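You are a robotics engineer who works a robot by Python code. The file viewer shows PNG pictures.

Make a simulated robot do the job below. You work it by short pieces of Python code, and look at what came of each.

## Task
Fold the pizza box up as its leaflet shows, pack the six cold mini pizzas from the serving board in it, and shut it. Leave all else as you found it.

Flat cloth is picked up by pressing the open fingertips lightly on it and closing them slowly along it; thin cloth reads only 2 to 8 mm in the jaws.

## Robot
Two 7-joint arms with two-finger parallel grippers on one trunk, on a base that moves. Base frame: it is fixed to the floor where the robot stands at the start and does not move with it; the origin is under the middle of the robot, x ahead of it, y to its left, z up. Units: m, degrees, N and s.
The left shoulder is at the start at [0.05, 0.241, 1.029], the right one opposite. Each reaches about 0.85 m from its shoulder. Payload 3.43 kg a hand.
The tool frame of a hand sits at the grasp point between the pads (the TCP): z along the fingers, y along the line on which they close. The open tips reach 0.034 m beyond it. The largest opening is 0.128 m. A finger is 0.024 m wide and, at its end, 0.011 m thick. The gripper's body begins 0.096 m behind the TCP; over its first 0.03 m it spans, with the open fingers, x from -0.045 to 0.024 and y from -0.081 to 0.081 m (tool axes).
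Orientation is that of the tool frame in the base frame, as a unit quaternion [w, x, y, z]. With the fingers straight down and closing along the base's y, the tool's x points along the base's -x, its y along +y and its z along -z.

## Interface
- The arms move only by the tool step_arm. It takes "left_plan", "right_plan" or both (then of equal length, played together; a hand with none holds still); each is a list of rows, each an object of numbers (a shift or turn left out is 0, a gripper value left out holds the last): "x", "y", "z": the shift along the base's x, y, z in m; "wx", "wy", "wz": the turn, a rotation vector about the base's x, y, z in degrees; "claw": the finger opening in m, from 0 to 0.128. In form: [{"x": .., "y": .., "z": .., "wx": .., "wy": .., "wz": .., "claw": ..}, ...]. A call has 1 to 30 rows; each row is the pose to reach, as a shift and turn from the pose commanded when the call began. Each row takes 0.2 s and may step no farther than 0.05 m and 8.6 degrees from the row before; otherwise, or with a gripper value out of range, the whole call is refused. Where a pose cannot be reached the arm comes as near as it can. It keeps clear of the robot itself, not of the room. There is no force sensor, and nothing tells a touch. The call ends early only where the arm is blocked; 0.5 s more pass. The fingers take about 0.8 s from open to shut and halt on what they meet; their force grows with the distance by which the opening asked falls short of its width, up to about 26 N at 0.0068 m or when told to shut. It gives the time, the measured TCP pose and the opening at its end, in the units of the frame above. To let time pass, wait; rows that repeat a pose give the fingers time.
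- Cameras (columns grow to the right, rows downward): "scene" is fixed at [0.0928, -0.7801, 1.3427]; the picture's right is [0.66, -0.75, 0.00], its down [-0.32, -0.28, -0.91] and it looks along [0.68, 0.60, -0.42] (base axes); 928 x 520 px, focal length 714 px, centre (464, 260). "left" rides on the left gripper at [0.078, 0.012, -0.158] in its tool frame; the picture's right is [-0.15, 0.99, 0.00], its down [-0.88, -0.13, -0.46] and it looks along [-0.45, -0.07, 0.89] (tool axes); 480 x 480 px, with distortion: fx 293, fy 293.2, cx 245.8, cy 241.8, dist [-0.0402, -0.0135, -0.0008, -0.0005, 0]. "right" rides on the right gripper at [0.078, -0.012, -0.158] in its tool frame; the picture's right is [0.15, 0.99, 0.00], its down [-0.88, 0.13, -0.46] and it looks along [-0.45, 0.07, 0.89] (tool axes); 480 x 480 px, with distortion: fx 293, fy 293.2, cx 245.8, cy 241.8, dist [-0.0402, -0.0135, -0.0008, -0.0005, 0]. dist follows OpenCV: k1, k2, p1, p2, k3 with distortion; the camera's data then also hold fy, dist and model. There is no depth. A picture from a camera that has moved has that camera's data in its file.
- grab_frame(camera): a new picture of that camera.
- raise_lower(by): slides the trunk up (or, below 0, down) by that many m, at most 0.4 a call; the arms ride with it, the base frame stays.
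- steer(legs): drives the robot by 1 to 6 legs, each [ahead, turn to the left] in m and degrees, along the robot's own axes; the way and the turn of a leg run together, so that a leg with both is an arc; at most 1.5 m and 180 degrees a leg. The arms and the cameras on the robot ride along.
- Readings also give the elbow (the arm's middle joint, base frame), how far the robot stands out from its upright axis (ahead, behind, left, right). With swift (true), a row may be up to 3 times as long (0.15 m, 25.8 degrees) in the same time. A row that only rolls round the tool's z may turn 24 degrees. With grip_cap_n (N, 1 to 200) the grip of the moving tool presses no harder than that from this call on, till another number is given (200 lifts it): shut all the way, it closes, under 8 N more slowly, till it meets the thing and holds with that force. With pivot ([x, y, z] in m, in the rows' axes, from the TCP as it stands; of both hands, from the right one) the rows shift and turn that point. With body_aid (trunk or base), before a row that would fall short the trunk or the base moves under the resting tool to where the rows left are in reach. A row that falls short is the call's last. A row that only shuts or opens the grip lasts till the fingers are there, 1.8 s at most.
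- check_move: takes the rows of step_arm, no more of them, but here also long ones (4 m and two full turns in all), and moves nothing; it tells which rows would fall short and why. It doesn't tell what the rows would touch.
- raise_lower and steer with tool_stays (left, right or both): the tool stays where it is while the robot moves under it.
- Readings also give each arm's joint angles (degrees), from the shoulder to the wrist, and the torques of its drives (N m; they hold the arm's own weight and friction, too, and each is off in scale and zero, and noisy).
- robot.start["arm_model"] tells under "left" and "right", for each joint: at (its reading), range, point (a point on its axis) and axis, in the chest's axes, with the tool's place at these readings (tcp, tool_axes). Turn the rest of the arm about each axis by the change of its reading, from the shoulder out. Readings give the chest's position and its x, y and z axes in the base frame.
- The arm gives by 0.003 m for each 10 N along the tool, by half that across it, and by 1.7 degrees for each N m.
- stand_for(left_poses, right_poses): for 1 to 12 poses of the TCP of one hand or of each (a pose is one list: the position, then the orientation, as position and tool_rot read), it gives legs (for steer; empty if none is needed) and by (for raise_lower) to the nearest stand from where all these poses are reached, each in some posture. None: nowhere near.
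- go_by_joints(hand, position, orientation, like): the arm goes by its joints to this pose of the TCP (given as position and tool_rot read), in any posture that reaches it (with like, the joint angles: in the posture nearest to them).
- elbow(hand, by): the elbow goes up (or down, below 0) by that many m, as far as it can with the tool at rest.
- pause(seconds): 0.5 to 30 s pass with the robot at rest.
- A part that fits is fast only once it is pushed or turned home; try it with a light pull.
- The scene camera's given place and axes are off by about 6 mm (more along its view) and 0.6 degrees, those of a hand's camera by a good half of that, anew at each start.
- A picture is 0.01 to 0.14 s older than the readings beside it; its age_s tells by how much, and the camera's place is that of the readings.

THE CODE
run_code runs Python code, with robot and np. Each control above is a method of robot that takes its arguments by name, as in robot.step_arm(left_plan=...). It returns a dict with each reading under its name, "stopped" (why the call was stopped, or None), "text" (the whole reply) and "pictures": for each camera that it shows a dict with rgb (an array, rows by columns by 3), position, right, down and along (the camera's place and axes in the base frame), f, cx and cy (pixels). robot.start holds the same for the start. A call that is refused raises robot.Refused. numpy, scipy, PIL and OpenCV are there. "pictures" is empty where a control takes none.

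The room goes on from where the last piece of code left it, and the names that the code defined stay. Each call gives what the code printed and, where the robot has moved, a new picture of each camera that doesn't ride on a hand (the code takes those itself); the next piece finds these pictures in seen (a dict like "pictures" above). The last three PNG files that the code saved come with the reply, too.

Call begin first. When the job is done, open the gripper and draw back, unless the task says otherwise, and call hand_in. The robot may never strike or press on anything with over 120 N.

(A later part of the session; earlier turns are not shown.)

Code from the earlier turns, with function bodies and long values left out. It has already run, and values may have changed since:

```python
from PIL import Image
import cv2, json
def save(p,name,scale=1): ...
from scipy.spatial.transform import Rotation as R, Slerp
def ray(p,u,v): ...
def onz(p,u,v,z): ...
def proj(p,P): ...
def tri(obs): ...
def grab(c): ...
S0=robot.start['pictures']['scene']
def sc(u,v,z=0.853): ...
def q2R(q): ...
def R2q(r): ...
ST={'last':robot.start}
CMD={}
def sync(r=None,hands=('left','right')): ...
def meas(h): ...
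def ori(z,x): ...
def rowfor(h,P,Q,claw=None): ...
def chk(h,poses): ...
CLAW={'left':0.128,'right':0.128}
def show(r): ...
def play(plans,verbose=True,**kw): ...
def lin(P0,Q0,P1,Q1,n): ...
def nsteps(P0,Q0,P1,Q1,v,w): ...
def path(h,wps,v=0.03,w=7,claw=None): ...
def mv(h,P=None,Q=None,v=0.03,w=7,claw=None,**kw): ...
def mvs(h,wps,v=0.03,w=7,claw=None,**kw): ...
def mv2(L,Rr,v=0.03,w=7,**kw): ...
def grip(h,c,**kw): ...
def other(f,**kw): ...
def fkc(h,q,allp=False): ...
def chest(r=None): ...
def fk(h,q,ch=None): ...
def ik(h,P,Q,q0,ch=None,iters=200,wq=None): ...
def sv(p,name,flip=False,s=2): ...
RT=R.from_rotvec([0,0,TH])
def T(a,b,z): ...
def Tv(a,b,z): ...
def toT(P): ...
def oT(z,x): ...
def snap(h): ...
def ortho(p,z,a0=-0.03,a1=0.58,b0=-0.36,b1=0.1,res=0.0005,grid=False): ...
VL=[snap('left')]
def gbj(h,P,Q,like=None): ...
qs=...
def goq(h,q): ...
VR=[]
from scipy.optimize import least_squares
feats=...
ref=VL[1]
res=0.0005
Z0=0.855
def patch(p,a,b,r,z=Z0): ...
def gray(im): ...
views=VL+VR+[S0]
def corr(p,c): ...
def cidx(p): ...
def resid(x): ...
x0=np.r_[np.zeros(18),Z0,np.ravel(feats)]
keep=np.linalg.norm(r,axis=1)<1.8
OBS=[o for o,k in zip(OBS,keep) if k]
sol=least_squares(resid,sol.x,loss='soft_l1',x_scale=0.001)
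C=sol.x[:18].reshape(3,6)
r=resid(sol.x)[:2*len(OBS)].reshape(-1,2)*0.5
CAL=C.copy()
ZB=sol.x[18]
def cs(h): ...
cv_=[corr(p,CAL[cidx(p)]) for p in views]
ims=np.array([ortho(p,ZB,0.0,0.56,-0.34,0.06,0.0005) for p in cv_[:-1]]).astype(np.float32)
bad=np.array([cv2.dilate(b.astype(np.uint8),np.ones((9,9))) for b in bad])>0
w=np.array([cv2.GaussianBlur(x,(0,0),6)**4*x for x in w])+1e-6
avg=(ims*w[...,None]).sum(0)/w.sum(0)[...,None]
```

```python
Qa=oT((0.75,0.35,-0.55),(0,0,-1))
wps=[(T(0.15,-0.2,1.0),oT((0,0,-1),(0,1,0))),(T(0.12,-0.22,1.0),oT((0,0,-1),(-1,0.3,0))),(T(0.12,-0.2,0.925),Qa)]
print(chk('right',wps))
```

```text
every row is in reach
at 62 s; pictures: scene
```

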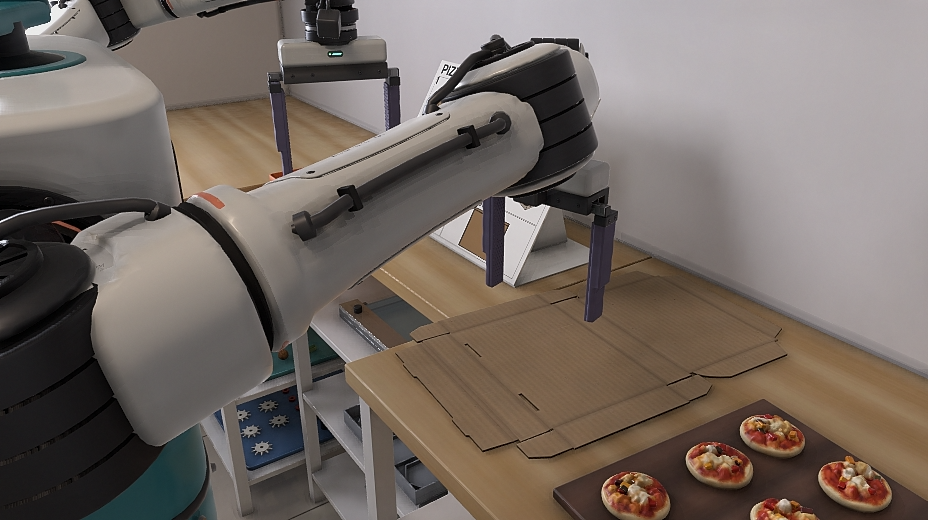

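```python
mvs('right',wps,v=0.04); ST['last']=robot.pause(seconds=0.5)
print(ST['last']['right_joint angles'])
p=cs('right'); LOW1=p
Image.fromarray(p['rgb'][::-1,::-1][200:460,:]).resize((1920,1040),Image.LANCZOS).save('right.png')
print(toT(p['position']))
```

```text
t=69.2 | l [ 0.6771 -0.0531  1.0817] w=0.1280 err=[1.7 0.1 1.7] 0.2deg | r [ 0.6261 -0.4016  0.929 ] w=0.1277 err=[0.8 0.3 4. ] 3.2deg
[94.8, 27.3, -120.9, 125.4, -164.1, 63.8, -75.2]
[-0.0356 -0.2743  0.9601]
at 70 s; pictures: scene, right.png
```

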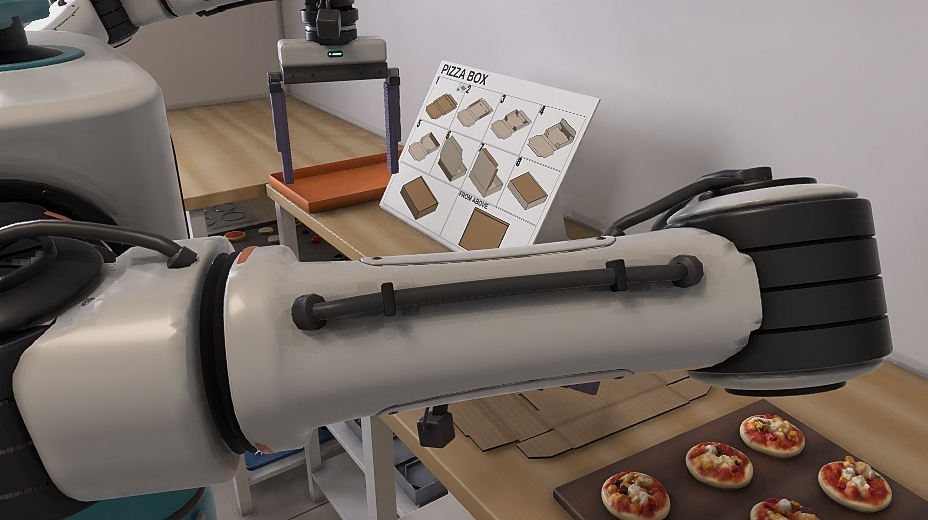

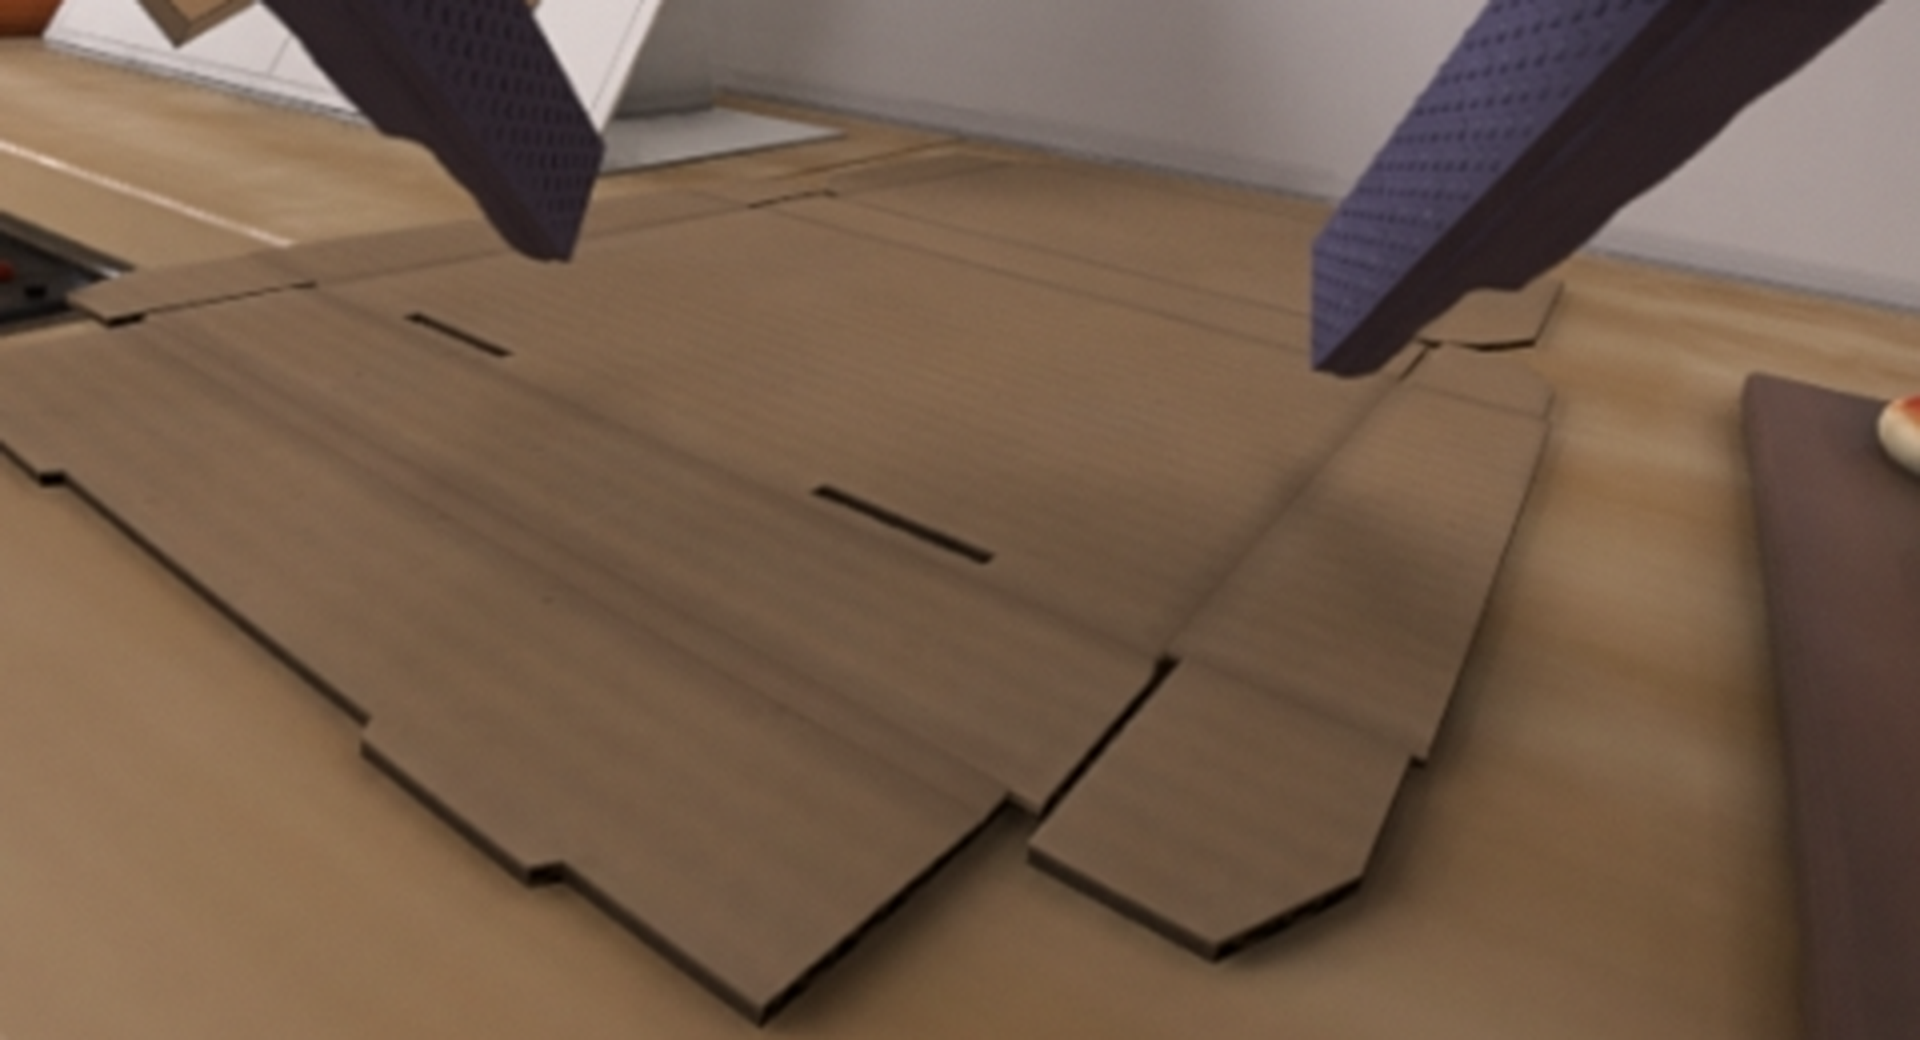

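```python
def lowpx(u,v): return (479-(u/4-0.375),479-(200+v/4-0.375))
def hgt(p,uv,ab):
    o,d=ray(p,*uv); o=toT(o); d=RT.inv().apply(d)
    t=((np.array(ab)-o[:2])@d[:2])/(d[:2]@d[:2]); return o+t*d
for n,uv,m in [('innerR',(762,1005),(583,1027)),('ear in',(1030,848),(603,962)),('ear out',(1213,945),(650,967)),('side out',(1427,757),(681,872)),('slit',(1170,660),(608,869)),('slotR r',(992,555),(541,855)),('slotR l',(818,489),(467,849)),('slotL l',(412,317),(217,827)),('earL',(70,297),(91,920)),('earL2',(112,319),(138,922)),('strip',(1008,793),(591,957)),('side back',(1550,420),(705,552))]:
    ab=(0.56-m[1]*0.0005,0.06-m[0]*0.0005); print(n,ab,hgt(LOW1,lowpx(*uv),ab))
```

```text
innerR (0.0465000000000001, -0.23149999999999998) [ 0.0432 -0.2261  0.8618]
ear in (0.07900000000000007, -0.2415) [ 0.0781 -0.2386  0.8607]
ear out (0.07650000000000007, -0.265) [ 0.076  -0.2607  0.861 ]
side out (0.12400000000000005, -0.2805) [ 0.1241 -0.2776  0.861 ]
slit (0.12550000000000006, -0.244) [ 0.1249 -0.2411  0.861 ]
slotR r (0.13250000000000006, -0.21050000000000002) [ 0.1316 -0.2082  0.8636]
slotR l (0.13550000000000006, -0.17350000000000002) [ 0.1346 -0.1719  0.8624]
slotL l (0.14650000000000002, -0.0485) [ 0.1459 -0.048   0.8615]
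earL (0.10000000000000003, 0.014499999999999999) [0.1    0.0145 0.8609]
earL2 (0.09900000000000003, -0.009000000000000008) [ 0.0978 -0.0084  0.8619]
strip (0.08150000000000002, -0.2355) [ 0.081  -0.2341  0.864 ]
side back (0.28400000000000003, -0.2925) [ 0.284  -0.2922  0.8624]
at 70 s; pictures: none, as the robot has not moved
```

```python
mvs('right',[(T(0.10,-0.25,1.0),oT((0.2,0.3,-1),(-1,0,0))),(T(0.20,-0.27,0.95),oT((0,0.6,-0.8),(0,-1,0)))],v=0.04)
print(ST['last']['right_joint angles'])
# blank frame
def setB(a,b,ang):
    global BO,RB
    BO=T(a,b,0); RB=RT*R.from_rotvec([0,0,np.radians(ang)])
def B(u,v,z): return BO+RB.apply([u,v,z])
def Bv(u,v,z): return RB.apply([u,v,z])
def toB(P): return RB.inv().apply(np.array(P)-BO)
def oB(z,x): return ori(Bv(*z),Bv(*x))
sl=np.array([0.56-829.5*0.0005,0.06-254*0.0005]); sr=np.array([0.56-852*0.0005,0.06-504*0.0005])
ang=np.degrees(np.arctan2(-(sl-sr)[0],(sl-sr)[1])); print(ang)
ang=-4.75; mid=(sl+sr)/2
setB(mid[0]-0.007,mid[1]+0.0006,ang)
for n,m in dict(cFL=(152,838),cFR=(606,873),cBL=(179,508),cBR=(633,542),sideRf=(681,872),sideRb=(705,552),sideLf=(81,824),sideLb=(106,500),earRF=(603,962),earLF=(138,922),strip1=(148,915),strip2=(591,957),inner=(583,1027),lidL=(195,428),lidR=(632,462),lidTL=(222,112),lidTR=(652,150),flapR=(713,190),flapR2=(694,392),earRB=(645,451),slotL=(254,829.5),slotR=(504,852)).items():
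    print(n,toB(T(0.56-m[1]*0.0005,0.06-m[0]*0.0005,0))[:2])
TIP=0.034
def tcp(tip,Q,off=(0,0,TIP)): return np.array(tip)-Q.apply(off)
QLh=oB((0,0,-1),(0,1,0))
print(chk('left',[(B(0.085,0.06,1.0),oB((0,0,-1),(-1,0,0))),(tcp(B(0.085,0.0,0.875),QLh),QLh)]))
print(ST['last']['left_joint angles'])
```

```text
t=73.5 | l [ 0.6768 -0.0534  1.0815] w=0.1280 err=[ 1.4 -0.2  1.5] 0.2deg | r [ 0.6448 -0.4711  0.9761] w=0.1277 err=[-40.1  18.8  26.1] 43.2deg
[82.1, 39.8, -79.7, 96.4, -86.2, 69.0, -172.4]
-5.142764557884234
cFL [-0.001   0.1132]
cFR [ 0.0004 -0.1145]
cBL [0.1645 0.1134]
cBR [ 0.1664 -0.1142]
sideRf [ 0.004  -0.1518]
sideRb [ 0.1644 -0.1505]
sideLf [0.003  0.1492]
sideLb [0.1655 0.1501]
earRF [-0.0441 -0.1167]
earLF [-0.0434  0.1167]
strip1 [-0.0395  0.112 ]
strip2 [-0.0421 -0.1105]
inner [-0.0773 -0.1094]
lidL [0.2051 0.1088]
lidR [ 0.2062 -0.1104]
lidTL [0.3636 0.1084]
lidTR [ 0.3625 -0.1074]
flapR [ 0.3451 -0.1395]
flapR2 [ 0.2437 -0.1384]
earRB [ 0.2122 -0.1164]
slotL [0.0075 0.0627]
slotR [ 0.0066 -0.0628]
left hand would fall short: row 2 (row 2: joint 7 at its end (1 is at the shoulder); short by 0.066 m and 54.0 degrees; another posture of the arm reaches the last pose; with body_aid the robot looks for a place from which the rows are in reach)
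[117.5, 62.0, -100.8, 102.4, -74.5, 100.6, -65.2]
at 74 s; pictures: scene
```

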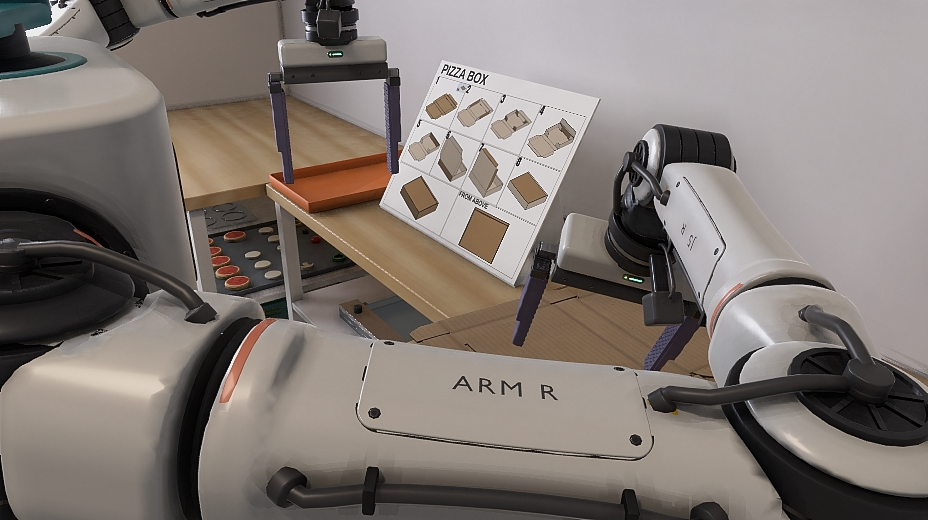

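```python
sync(hands=('right',))
def play(plans,verbose=True,check=True,**kw):
    n=len(next(iter(plans.values())))
    for i in range(0,n,30):
        args={h+'_plan':[rowfor(h,*row) for row in pl[i:i+30]] for h,pl in plans.items()}
        if check:
            t=robot.check_move(**args)['text']
            if 'every row is in reach' not in t:
                print(t); raise RuntimeError('check failed')
        r=robot.step_arm(**args,**kw); ST['last']=r
        for h,pl in plans.items():
            seg=pl[i:i+30]
            CMD[h]=[np.array(seg[-1][0],float),seg[-1][1]]
            for row in seg:
                if row[2] is not None: CLAW[h]=row[2]
        if r.get('stopped') or 'out of reach' in r['text'] or 'blocked' in r['text']:
            show(r); print(r['text']); sync(r,tuple(plans)); raise RuntimeError('stopped')
    if verbose: show(r)
    return r
def J(): print('L',ST['last']['left_joint angles'],'R',ST['last']['right_joint angles'])
def wait(s=0.5): ST['last']=robot.pause(seconds=s); return ST['last']
setB(mid[0]-0.007,mid[1]+0.0006,-5.0)
mv('right',B(0.06,-0.2,1.0),oB((0,0.1,-1),(-1,0,0)),v=0.04);J()
QLh=oB((0,0,-1),(-1,0,0))
mvs('left',[(B(0.085,0.06,1.0),QLh),(tcp(B(0.085,0.03,0.872),QLh),QLh)],claw=0.0);J()
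p=cs('right'); sv(p,'right.png',True)
```

```text
t=75.5 | l [ 0.6769 -0.0534  1.0816] w=0.1280 err=[ 1.5 -0.2  1.6] 0.2deg | r [ 0.6427 -0.5437  0.9998] w=0.1277 err=[-1.9  1.2 -0.2] 0.3deg
L [117.5, 62.0, -100.8, 102.4, -74.5, 100.6, -65.1] R [92.8, 32.2, -85.2, 81.7, -85.3, 91.8, -125.9]
t=79.2 | l [ 0.7474 -0.3375  0.906 ] w=0.0000 err=[ 1.7 -0.8 -0. ] 0.3deg | r [ 0.6428 -0.5435  0.9997] w=0.1277 err=[-1.8  1.4 -0.3] 0.3deg
L [89.8, 10.5, -99.8, 57.6, -84.7, 81.6, -137.3] R [92.6, 32.3, -85.4, 81.9, -85.6, 91.5, -126.1]
at 79 s; pictures: scene, right.png
```

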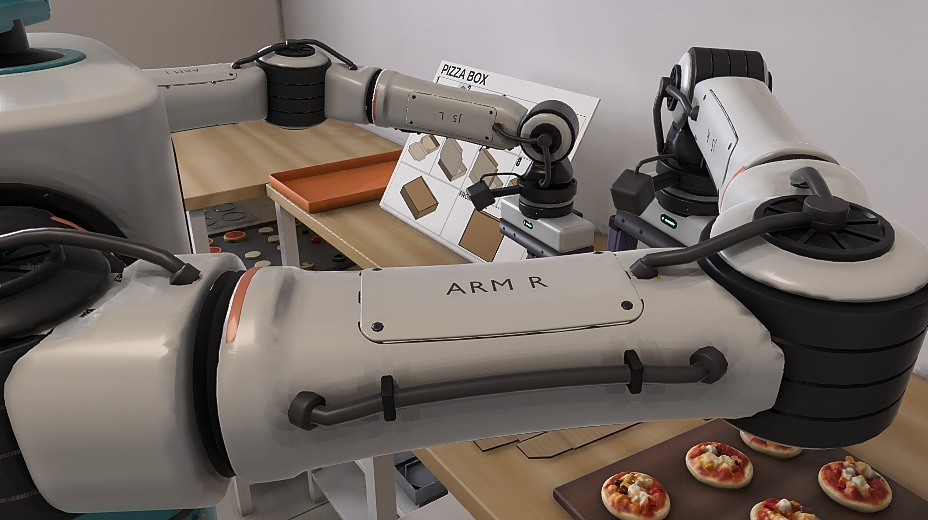

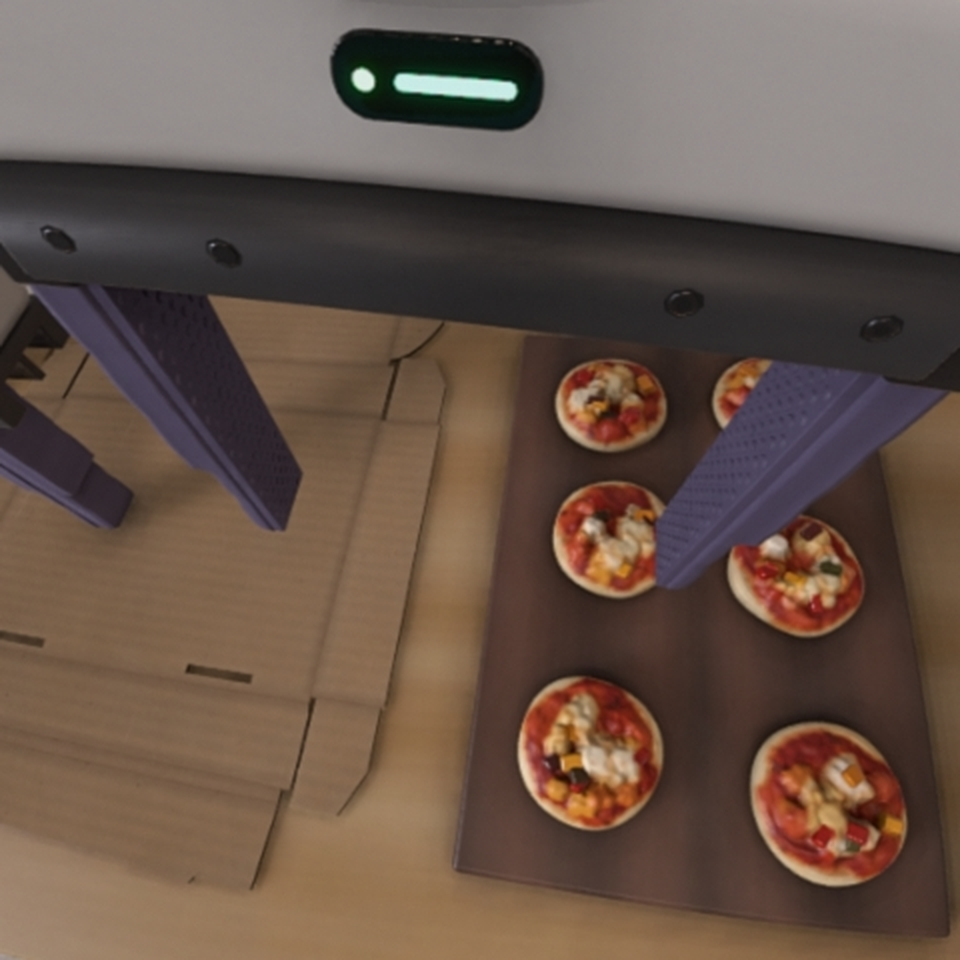

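```python
def tipm(h,off=(0,0,TIP)):
    P,Q=meas(h); return P+Q.apply(off)
def force(h,t0):
    r=ST['last']; p,Rm,pts,axs=fk(h,r[h+'_joint angles']); tip=p+Rm@np.array([0,0,TIP])
    Jm=np.cross(axs,tip-pts); dt=np.array(r[h+'_joint torques'])-t0
    return -np.linalg.lstsq(Jm,dt,rcond=None)[0]
t0=np.array(ST['last']['left_joint torques'])
for z in [0.868,0.866,0.864,0.863,0.862,0.861,0.860,0.859,0.858]:
    mv('left',tcp(B(0.085,0.03,z),QLh),QLh,verbose=False)
    m=toB(tipm('left')); print(z,m,ST['last']['left_joint torques'],force('left',t0))
    if m[2]-z>0.0022: break
print(ST['last']['text'])
```

```text
0.868 [0.0861 0.0292 0.869 ] [16.21, -0.02, 4.52, -0.79, -0.12, -0.27, 0.0] [ 0.0446 -0.3559 -0.2607]
0.866 [0.0854 0.0293 0.8679] [15.89, 0.2, 4.97, -1.36, -0.15, -0.28, 0.0] [-0.81   -0.0033  0.3752]
0.864 [0.0859 0.0305 0.8651] [15.73, 0.0, 4.37, -0.83, -0.04, -0.23, -0.04] [ 0.1317 -0.4054  0.5196]
0.863 [0.0853 0.0304 0.8633] [16.68, 0.09, 4.94, -0.27, -0.06, -0.15, 0.03] [ 1.1217 -0.8601 -1.9553]
0.862 [0.0852 0.0302 0.8629] [15.73, -0.43, 4.57, -1.16, -0.11, -0.26, -0.03] [-0.3853  0.4163  0.8858]
0.861 [0.0852 0.0302 0.8629] [14.65, -0.24, 4.35, -1.07, -0.12, -0.34, 0.0] [-0.5067  0.5072  2.7975]
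0.86 [0.0852 0.0302 0.8629] [13.74, 0.11, 3.7, -1.0, -0.14, -0.45, -0.01] [-0.7936  0.2087  4.7097]
time_s: 82.3
left_position: [0.7461, -0.3365, 0.8969]
left_tool_rot: [-0.001, 0.172, 0.985, -0.002]
left_width: 0.0
left_joint angles: [89.0, 10.4, -100.0, 57.2, -85.1, 80.7, -137.4]
left_joint torques: [13.74, 0.11, 3.7, -1.0, -0.14, -0.45, -0.01]
left_elbow: [0.5945, -0.0831, 1.1799]
right_position: [0.6427, -0.5435, 0.9998]
right_tool_rot: [0.011, 0.172, 0.984, 0.048]
right_width: 0.1277
right_joint angles: [92.5, 32.3, -85.4, 81.9, -85.6, 91.5, -126.1]
right_joint torques: [14.57, -0.24, 6.59, -0.13, 0.1, -0.1, -0.01]
right_elbow: [0.3735, -0.7152, 1.2001]
left joints allow a turn about the tool's z of: [30.0, -310.0]
trunk travel left (down, up): [-0.359, 0.042]
robot x, y, heading: [0.1759, -0.2529, -15.9]
stands out: [0.625, 0.28, 0.346, 0.455]
chest position: [0.1712, -0.2525, 1.1867]
chest axes: [[0.9623, -0.2719, 0.0003], [0.2719, 0.9623, 0.0], [-0.0003, 0.0001, 1.0]]
at 82 s; pictures: scene
```

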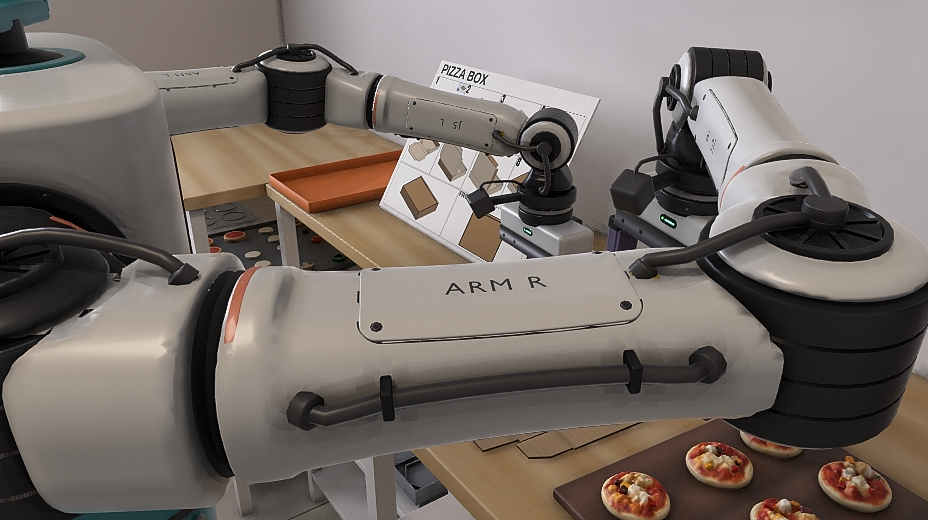

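```python
def probe(h,P,Q,d,step=0.001,lag=0.002,nmax=15,off=(0,0,TIP)):
    d=np.array(d,float)
    for i in range(nmax):
        tgt=np.array(P)+d*step*i
        mv(h,tcp(tgt,Q,off),Q,verbose=False)
        m=tipm(h,off)
        if (tgt-m)@d>lag and i>1: return m
    return None
mv('right',B(0.03,-0.27,1.04),oB((0,0.0,-1),(-1,0,0)),v=0.04)
for tilt in (8,16,30):
    t=np.radians(tilt); Q=oB((0,-np.sin(t),-np.cos(t)),(-1,0,0))
    mv('left',tcp(B(0.085,0.03,0.875),QLh),None,verbose=False)
    mv('left',tcp(B(0.085,0.03,0.875),Q),Q,verbose=False)
    m=probe('left',B(0.085,0.03,0.869),Q,(0,0,-1)); zz=meas('left')[1].apply([0,0,1]); print('y tilt',tilt,np.degrees(np.arccos(-zz[2])),(m[2]-0.8629)*1000)
for tilt in (10,25):
    t=np.radians(tilt); Q=oB((np.sin(t),0,-np.cos(t)),(-1,0,0))
    mv('left',CMD['left'][0]+[0,0,0.012],None,verbose=False)
    mv('left',tcp(B(0.085,0.03,0.876),Q),Q,verbose=False)
    m=probe('left',B(0.085,0.03,0.871),Q,(0,0,-1)); zz=meas('left')[1].apply([0,0,1]); print('x tilt',tilt,np.degrees(np.arccos(-zz[2])),(m[2]-0.8629)*1000)
mv('left',CMD['left'][0]+[0,0,0.02],None);J()
```

```text
t=83.5 | l [ 0.7461 -0.3365  0.8969] w=0.0000 err=[0.4 0.2 2.9] 0.3deg | r [ 0.5921 -0.6     1.0383] w=0.1277 err=[-0.7  0.6 -1.7] 0.4deg
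y tilt 8 8.238718013212019 0.6508928366143474
y tilt 16 15.983353411163478 2.614380893286583
y tilt 30 30.058837754181752 4.97260930688459
x tilt 10 9.766300360364987 8.392733436782152
x tilt 25 24.973995783638696 4.479016902428468
t=107.3 | l [ 0.7324 -0.3324  0.9163] w=0.0000 err=[ 0.2 -0.5  0.5] 0.1deg | r [ 0.5924 -0.6004  1.0395] w=0.1277 err=[-0.4  0.2 -0.5] 0.4deg
L [95.8, 23.5, -107.4, 94.2, -110.4, 65.9, -106.1] R [97.7, 41.6, -84.6, 90.4, -84.2, 100.2, -126.4]
at 107 s; pictures: scene
```

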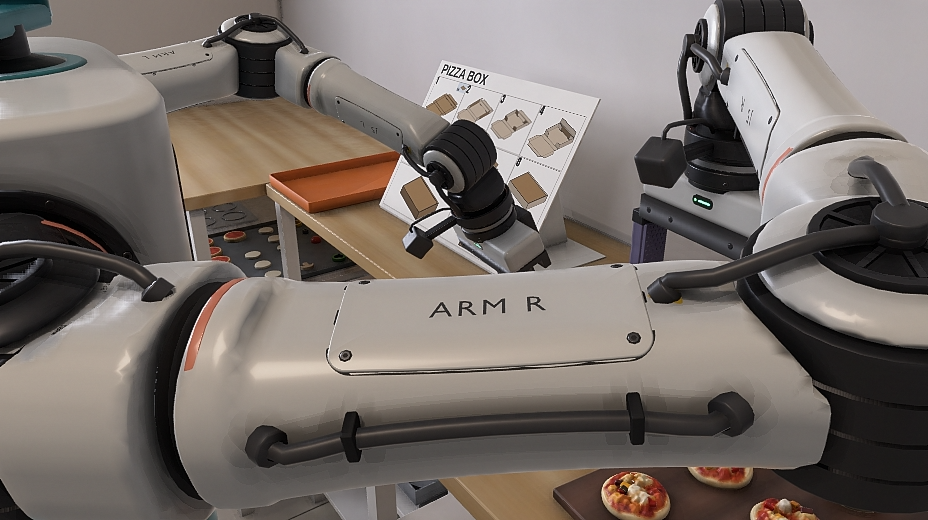

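```python
def showq(h,qs):
    for qa,qb in zip(qs[:-1],qs[1:]):
        for t in (0.33,0.66,1):
            qq=np.array(qa)*(1-t)+np.array(qb)*t
            p,Rm,pts,_=fk(h,qq); print(np.round(qq),'tcp',toT(p),'z',RT.inv().apply(Rm[:,2]).round(2),'x',RT.inv().apply(Rm[:,0]).round(2),'wr',toT(pts[5]).round(2))
qsL=[[110,55,-100,105,-80,95,-100],[110,55,-100,105,-80,50,-90],[110,55,-100,105,-70,10,-80],[110,55,-100,105,10,0,-10],[110,55,-100,105,90,-15,50],[110,55,-100,105,100,-55,60],[110,55,-100,105,100,-95,70]]
showq('left',[ST['last']['left_joint angles']]+qsL)
```

```text
[ 100.   34. -105.   98. -100.   76. -104.] tcp [ 0.1884 -0.0198  0.9528] z [ 0.3   0.06 -0.95] x [-0.94 -0.15 -0.31] wr [ 0.12 -0.03  1.18]
[ 105.   44. -103.  101.  -90.   85. -102.] tcp [0.1502 0.0485 0.9924] z [ 0.16  0.08 -0.98] x [-0.92 -0.34 -0.18] wr [0.11 0.03 1.22]
[ 110.   55. -100.  105.  -80.   95. -100.] tcp [0.0955 0.1027 1.0326] z [ 0.02  0.05 -1.  ] x [-0.87 -0.5  -0.04] wr [0.09 0.09 1.27]
[ 110.   55. -100.  105.  -80.   80.  -97.] tcp [0.1341 0.0558 1.0388] z [ 0.18 -0.15 -0.97] x [-0.83 -0.55 -0.07] wr [0.09 0.09 1.27]
[ 110.   55. -100.  105.  -80.   65.  -93.] tcp [0.1698 0.0113 1.0602] z [ 0.33 -0.34 -0.88] x [-0.8  -0.6  -0.07] wr [0.09 0.09 1.27]
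[ 110   55 -100  105  -80   50  -90] tcp [ 0.2011 -0.0291  1.0968] z [ 0.46 -0.51 -0.73] x [-0.77 -0.64 -0.05] wr [0.09 0.09 1.27]
[ 110.   55. -100.  105.  -77.   37.  -87.] tcp [ 0.2157 -0.0623  1.1381] z [ 0.53 -0.65 -0.55] x [-0.75 -0.66  0.06] wr [0.09 0.09 1.27]
[ 110.   55. -100.  105.  -73.   24.  -83.] tcp [ 0.2275 -0.0844  1.1868] z [ 0.58 -0.74 -0.35] x [-0.74 -0.65  0.18] wr [0.09 0.09 1.27]
[ 110   55 -100  105  -70   10  -80] tcp [ 0.2368 -0.0936  1.2412] z [ 0.62 -0.78 -0.11] x [-0.73 -0.62  0.3 ] wr [0.09 0.09 1.27]
[ 110.   55. -100.  105.  -44.    7.  -57.] tcp [ 0.2296 -0.1007  1.259 ] z [ 0.59 -0.81 -0.04] x [-0.3  -0.26  0.92] wr [0.09 0.09 1.27]
[ 110.   55. -100.  105.  -17.    3.  -34.] tcp [ 0.2322 -0.0989  1.275 ] z [ 0.6  -0.8   0.03] x [0.34 0.28 0.9 ] wr [0.09 0.09 1.27]
[ 110   55 -100  105   10    0  -10] tcp [ 0.2416 -0.0912  1.282 ] z [ 0.64 -0.77  0.06] x [0.74 0.63 0.22] wr [0.09 0.09 1.27]
[ 110.   55. -100.  105.   36.   -5.   10.] tcp [ 0.2557 -0.079   1.2738] z [ 0.7  -0.72  0.02] x [ 0.61  0.57 -0.56] wr [0.09 0.09 1.27]
[ 110.   55. -100.  105.   63.  -10.   30.] tcp [ 0.2606 -0.0733  1.2508] z [ 0.72 -0.69 -0.07] x [ 0.07  0.18 -0.98] wr [0.09 0.09 1.27]
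[ 110   55 -100  105   90  -15   50] tcp [ 0.249  -0.0791  1.2221] z [ 0.67 -0.72 -0.2 ] x [-0.55 -0.3  -0.78] wr [0.09 0.09 1.27]
[ 110.   55. -100.  105.   93.  -28.   53.] tcp [ 0.2419 -0.063   1.1706] z [ 0.64 -0.65 -0.41] x [-0.7  -0.26 -0.67] wr [0.09 0.09 1.27]
[ 110.   55. -100.  105.   97.  -41.   57.] tcp [ 0.2226 -0.0422  1.1237] z [ 0.55 -0.56 -0.61] x [-0.82 -0.24 -0.52] wr [0.09 0.09 1.27]
[ 110   55 -100  105  100  -55   60] tcp [ 0.1917 -0.0167  1.0834] z [ 0.42 -0.45 -0.78] x [-0.91 -0.24 -0.35] wr [0.09 0.09 1.27]
[ 110.   55. -100.  105.  100.  -68.   63.] tcp [0.1633 0.0197 1.0549] z [ 0.3 -0.3 -0.9] x [-0.94 -0.25 -0.23] wr [0.09 0.09 1.27]
[ 110.   55. -100.  105.  100.  -81.   67.] tcp [0.131  0.0598 1.0377] z [ 0.17 -0.13 -0.98] x [-0.95 -0.28 -0.12] wr [0.09 0.09 1.27]
[ 110   55 -100  105  100  -95   70] tcp [0.0956 0.1027 1.0326] z [ 0.02  0.05 -1.  ] x [-0.94 -0.34 -0.03] wr [0.09 0.09 1.27]
at 107 s; pictures: none, as the robot has not moved
```

```python
mv('left',CMD['left'][0]+[0,0,0.08],None)
for qq in qsL: goq('left',qq)
qsR=[[105,50]+q[2:] for q in qsL]
showq('right',[ST['last']['right_joint angles']]+qsR[::3])
for qq in qsR: goq('right',qq)
```

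```text
t=108.4 | l [ 0.7331 -0.3311  0.9959] w=0.0000 err=[0.9 0.8 0.1] 0.1deg | r [ 0.5924 -0.6003  1.0394] w=0.1277 err=[-0.4  0.3 -0.6] 0.4deg
t=110.0 | l [ 0.679  -0.1015  1.0336] w=0.0000 err=[0.5 1.3 1. ] 0.3deg | r [ 0.5924 -0.6005  1.0394] w=0.1277 err=[-0.4  0.1 -0.6] 0.4deg
left [109.4, 55.4, -99.2, 105.2, -80.3, 95.0, -100.1]
t=111.7 | l [ 0.7479 -0.2561  1.0955] w=0.0000 err=[ 0.7  1.  -1.3] 0.1deg | r [ 0.5924 -0.6002  1.039 ] w=0.1277 err=[-0.4  0.4 -1. ] 0.2deg
left [105.8, 55.6, -95.8, 105.3, -82.5, 51.3, -89.6]
t=114.0 | l [ 0.7652 -0.3287  1.2456] w=0.0000 err=[ 0.1 -0.7 -1.3] 0.3deg | r [ 0.5924 -0.6004  1.0396] w=0.1277 err=[-0.4  0.2 -0.4] 0.2deg
left [110.7, 55.0, -100.8, 104.8, -66.1, 10.0, -83.7]
t=116.3 | l [ 0.7704 -0.3295  1.2859] w=0.0000 err=[ 0.7 -1.6 -1. ] 0.3deg | r [ 0.5923 -0.6005  1.0395] w=0.1277 err=[-0.5  0.1 -0.5] 0.2deg
left [110.1, 54.9, -100.1, 105.0, 2.9, 0.1, -2.6]
t=118.6 | l [ 0.7786 -0.3187  1.2266] w=0.0000 err=[-1.4 -0.5 -0.4] 0.1deg | r [ 0.5923 -0.6003  1.0394] w=0.1277 err=[-0.5  0.3 -0.6] 0.2deg
left [105.3, 55.4, -94.2, 105.2, 87.6, -17.5, 50.4]
t=120.6 | l [ 0.7422 -0.2431  1.0906] w=0.0000 err=[-0.1 -0.7  1. ] 0.3deg | r [ 0.5923 -0.6003  1.0395] w=0.1277 err=[-0.5  0.3 -0.5] 0.2deg
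left [108.7, 55.1, -98.3, 104.8, 99.3, -55.7, 60.0]
t=122.2 | l [ 0.6805 -0.1032  1.0396] w=0.0000 err=[ 0.8 -0.7  0.8] 0.4deg | r [ 0.5924 -0.6004  1.0396] w=0.1277 err=[-0.4  0.2 -0.4] 0.3deg
left [113.6, 54.6, -104.1, 104.6, 101.7, -93.2, 69.0]
[ 100.   44.  -90.   95.  -83.   98. -118.] tcp [ 0.1196 -0.4111  1.0275] z [-0.01 -0.03 -1.  ] x [-0.98  0.21  0.  ] wr [ 0.12 -0.4   1.26]
[ 102.   47.  -95.  100.  -81.   97. -109.] tcp [ 0.0981 -0.4218  1.0151] z [-0.03 -0.06 -1.  ] x [-0.94  0.33  0.01] wr [ 0.11 -0.41  1.25]
[ 105.   50. -100.  105.  -80.   95. -100.] tcp [ 0.0731 -0.4324  1.0016] z [-0.07 -0.08 -0.99] x [-0.89  0.45  0.02] wr [ 0.09 -0.41  1.24]
[ 105.   50. -100.  105.  -50.   64.  -70.] tcp [ 0.0656 -0.2689  1.0515] z [-0.1   0.61 -0.78] x [-0.4   0.69  0.6 ] wr [ 0.09 -0.41  1.24]
[ 105.   50. -100.  105.  -21.   32.  -41.] tcp [ 0.1213 -0.1898  1.1694] z [ 0.14  0.95 -0.28] x [0.43 0.2  0.88] wr [ 0.09 -0.41  1.24]
[ 105   50 -100  105   10    0  -10] tcp [ 0.2307 -0.2253  1.2323] z [ 0.6   0.8  -0.02] x [ 0.79 -0.59  0.17] wr [ 0.09 -0.41  1.24]
[ 105.   50. -100.  105.   40.  -31.   16.] tcp [ 0.2943 -0.3175  1.1715] z [ 0.87  0.41 -0.27] x [ 0.15 -0.75 -0.65] wr [ 0.09 -0.41  1.24]
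[ 105.   50. -100.  105.   69.  -63.   43.] tcp [ 0.2365 -0.3932  1.0535] z [ 0.63  0.09 -0.77] x [-0.73 -0.28 -0.62] wr [ 0.09 -0.41  1.24]
[ 105   50 -100  105  100  -95   70] tcp [ 0.073  -0.4323  1.0016] z [-0.07 -0.08 -0.99] x [-0.95  0.29  0.04] wr [ 0.09 -0.41  1.24]
t=123.4 | l [ 0.681  -0.1031  1.0394] w=0.0000 err=[ 1.3 -0.6  0.6] 0.4deg | r [ 0.5213 -0.6147  1.0018] w=0.1277 err=[0.4 0.1 0.2] 0.0deg
right [102.2, 50.2, -97.0, 105.0, -81.5, 96.3, -99.7]
t=125.0 | l [ 0.6808 -0.1034  1.0393] w=0.0000 err=[ 1.1 -0.9  0.5] 0.4deg | r [ 0.6572 -0.5067  1.0558] w=0.1277 err=[ 0.3  0.4 -0.9] 0.3deg
right [102.6, 50.1, -97.3, 105.0, -81.5, 51.1, -89.7]
t=126.8 | l [ 0.6808 -0.1032  1.0394] w=0.0000 err=[ 1.1 -0.7  0.6] 0.4deg | r [ 0.7193 -0.4508  1.1976] w=0.1277 err=[1.  0.9 0.1] 0.3deg
right [102.8, 50.0, -96.7, 104.5, -71.8, 11.8, -79.3]
t=129.1 | l [ 0.681  -0.1033  1.0395] w=0.0000 err=[ 1.3 -0.8  0.7] 0.4deg | r [ 0.7265 -0.4551  1.2345] w=0.1277 err=[ 0.3 -0.7 -0.4] 0.4deg
right [104.2, 49.9, -99.3, 104.9, 0.2, -0.2, -0.5]
t=131.7 | l [ 0.6809 -0.1033  1.0394] w=0.0000 err=[ 1.2 -0.8  0.6] 0.4deg | r [ 0.7262 -0.469   1.1751] w=0.1277 err=[ 1.2 -0.8 -1.1] 0.2deg
right [103.3, 50.2, -97.5, 104.8, 90.5, -16.3, 48.8]
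t=133.3 | l [ 0.6809 -0.1032  1.0394] w=0.0000 err=[ 1.2 -0.7  0.6] 0.4deg | r [ 0.6448 -0.5183  1.0408] w=0.1277 err=[ 0.8 -0.7 -0.9] 0.2deg
right [107.1, 49.8, -102.9, 105.2, 101.0, -53.2, 59.9]
t=134.8 | l [ 0.6809 -0.1031  1.0394] w=0.0000 err=[ 1.2 -0.6  0.6] 0.4deg | r [ 0.5209 -0.6146  1.003 ] w=0.1277 err=[-0.  -0.3  0.5] 0.4deg
right [102.7, 50.1, -97.4, 105.1, 98.6, -96.3, 70.5]
at 135 s; pictures: scene
```

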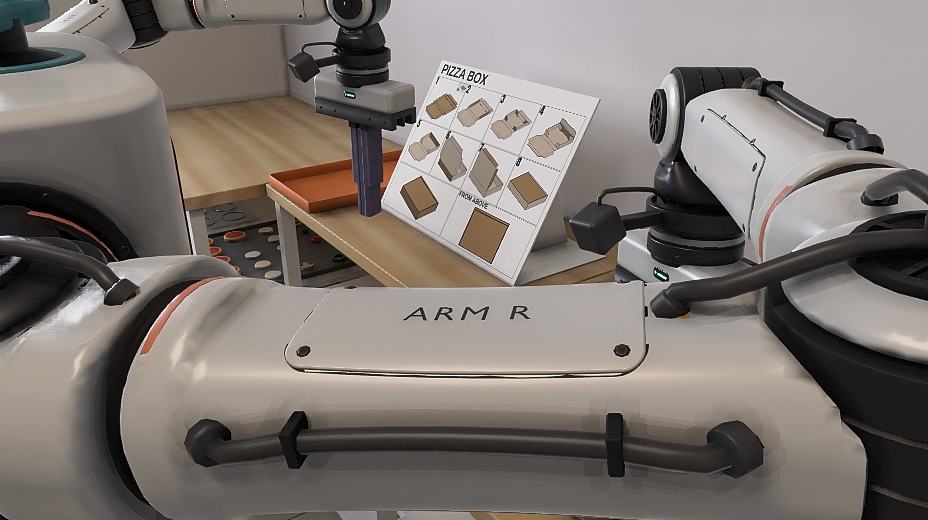

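```python
ZC=0.8629; ZT=0.861
def lean(du,dv):  # fingers point toward +u by du, toward +v by dv (deg)
    return (np.tan(np.radians(du)),np.tan(np.radians(dv)),-1)
QLh=oB(lean(0,-20),(0,1,0))
offL=(0.011,0,TIP)
mvs('left',[(B(0.06,0.12,1.0),oB(lean(0,0),(-1,1,0))),(tcp(B(0.083,0.035,0.88),QLh,offL),QLh)],claw=0.09);J()
t0=np.array(ST['last']['left_joint torques'])
mv('left',tcp(B(0.083,0.035,ZC-0.006),QLh,offL),QLh,v=0.006); print(force('left',t0),toB(tipm('left',offL)))
QR=oB(lean(0,3),(-1,0,0))
W=0.07; print(RB.inv().apply(QR.apply([0,1,0])))
offR=(0,-W/2,TIP)
mvs('right',[(B(0.06,-0.17,1.0),QR),(tcp(B(0.083,-0.158,0.875),QR,offR),QR)],claw=W);J()
def pics(hs=('left','right'),s=2):
    global PL,PR
    for h in hs:
        p=cs(h); sv(p,h+'.png',True,s)
        if h=='left': PL=p
        else: PR=p
pics()
```

```text
t=139.1 | l [ 0.7476 -0.3282  0.9146] w=0.0903 err=[ 1.6  1.9 -1.1] 0.1deg | r [ 0.5212 -0.6145  1.0032] w=0.1277 err=[ 0.3 -0.2  0.7] 0.2deg
L [85.7, 23.1, -91.6, 64.1, 104.4, -73.6, -55.9] R [103.0, 49.9, -97.2, 104.9, 98.9, -96.6, 70.4]
t=140.2 | l [ 0.7462 -0.3309  0.8985] w=0.0903 err=[ 0.2 -0.8  5.9] 0.3deg | r [ 0.5206 -0.6142  1.0035] w=0.1277 err=[-0.3  0.1  1. ] 0.4deg
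[0.1719 2.9227 9.3954] [0.0836 0.0342 0.8628]
[0.     0.9986 0.0523]
t=142.7 | l [ 0.7462 -0.331   0.8985] w=0.0903 err=[ 0.2 -0.9  5.9] 0.0deg | r [ 0.6919 -0.482   0.9114] w=0.0701 err=[ 0.3 -0.2  0.6] 0.2deg
L [82.8, 22.3, -91.9, 62.5, 103.0, -71.4, -57.1] R [87.2, 15.4, -94.9, 64.5, 91.9, -81.4, 52.9]
at 143 s; pictures: scene, left.png, right.png
```

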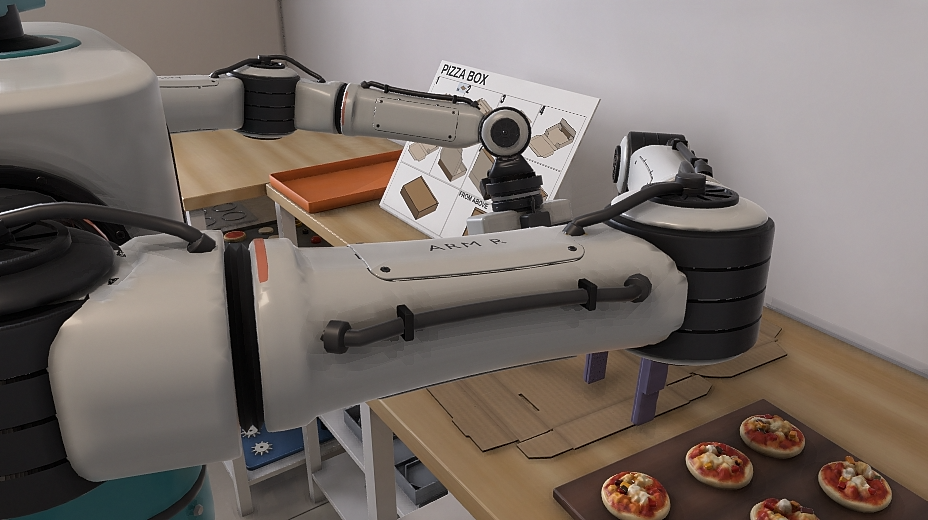

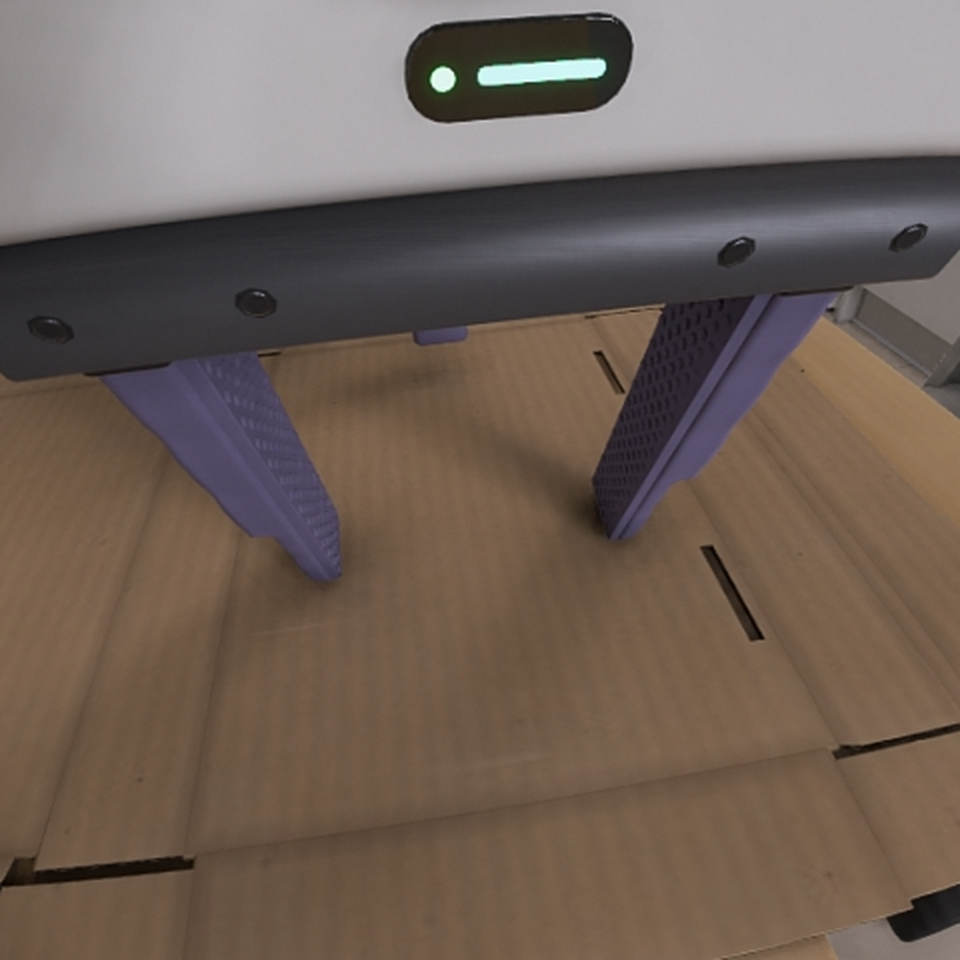

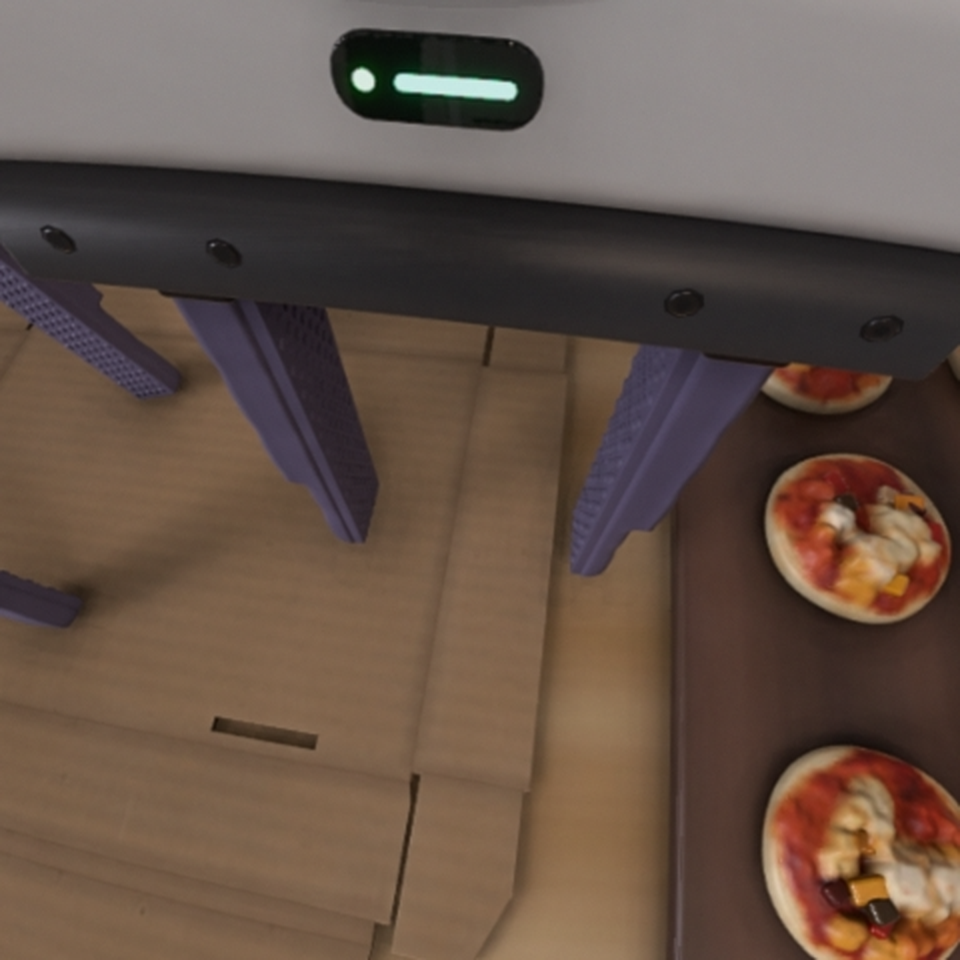

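```python
t0R=np.array(ST['last']['right_joint torques'])
for z in [0.866,0.863,0.861,0.860,0.859,0.858,0.857]:
    mv('right',tcp(B(0.083,-0.158,z),QR,offR),QR,verbose=False)
    m=toB(tipm('right',offR)); print(z,m,force('right',t0R))
    if m[2]-z>0.002: break
```

```text
0.866 [ 0.0837 -0.1574  0.8664] [ 1.1153  0.0684 -0.1667]
0.863 [ 0.084  -0.1575  0.862 ] [ 0.1873 -0.4772  0.564 ]
0.861 [ 0.0835 -0.1582  0.8612] [0.73   0.484  0.7035]
0.86 [ 0.0839 -0.1587  0.8608] [0.7435 0.3337 0.6689]
0.859 [ 0.0837 -0.1577  0.8602] [-0.6273 -1.079   3.8772]
0.858 [ 0.0836 -0.1578  0.8601] [ 1.8011 -0.2141  2.3196]
at 146 s; pictures: scene
```

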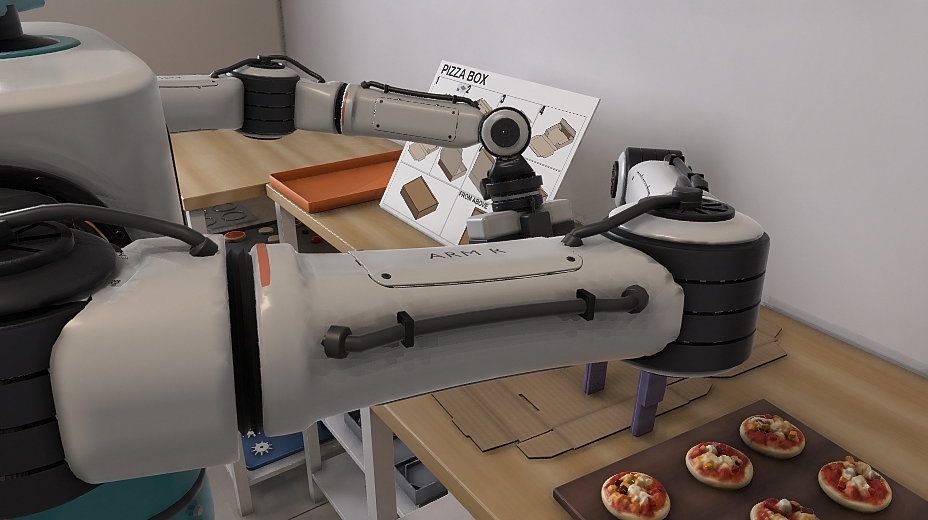

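```python
ZT=0.8598
for v in [-0.156,-0.153,-0.152,-0.151,-0.150,-0.149,-0.148,-0.147,-0.146]:
    mv('right',tcp(B(0.083,v,0.860),QR,offR),QR,verbose=False)
    m=toB(tipm('right',offR)); print(v,m,force('right',t0R),ST['last']['right_width'],toB(tipm('left',offL)))
    if v-m[1]>0.0028: break
pics(('right',))
```

```text
-0.156 [ 0.0843 -0.158   0.8598] [ 0.5843 -1.1272  1.2268] 0.0702 [0.0836 0.0342 0.8628]
-0.153 [ 0.0837 -0.1528  0.8607] [ 0.9856 -1.0046  0.8545] 0.0702 [0.0836 0.0342 0.8628]
-0.152 [ 0.0837 -0.1523  0.8607] [ 0.1698 -1.5037  1.7182] 0.0702 [0.0836 0.0342 0.8628]
-0.151 [ 0.082  -0.1521  0.8615] [ 0.0663 -2.2243  1.618 ] 0.0705 [0.0836 0.0342 0.8628]
-0.15 [ 0.0821 -0.1519  0.8615] [-1.2984 -3.4672  1.7793] 0.0709 [0.0835 0.0342 0.8628]
-0.149 [ 0.082  -0.1517  0.8615] [ 1.4125 -4.0811 -1.4324] 0.071 [0.0835 0.0342 0.8628]
-0.148 [ 0.0827 -0.1516  0.8598] [-1.527  -5.4451  0.8603] 0.0709 [0.0834 0.0342 0.8628]
at 150 s; pictures: scene, right.png
```

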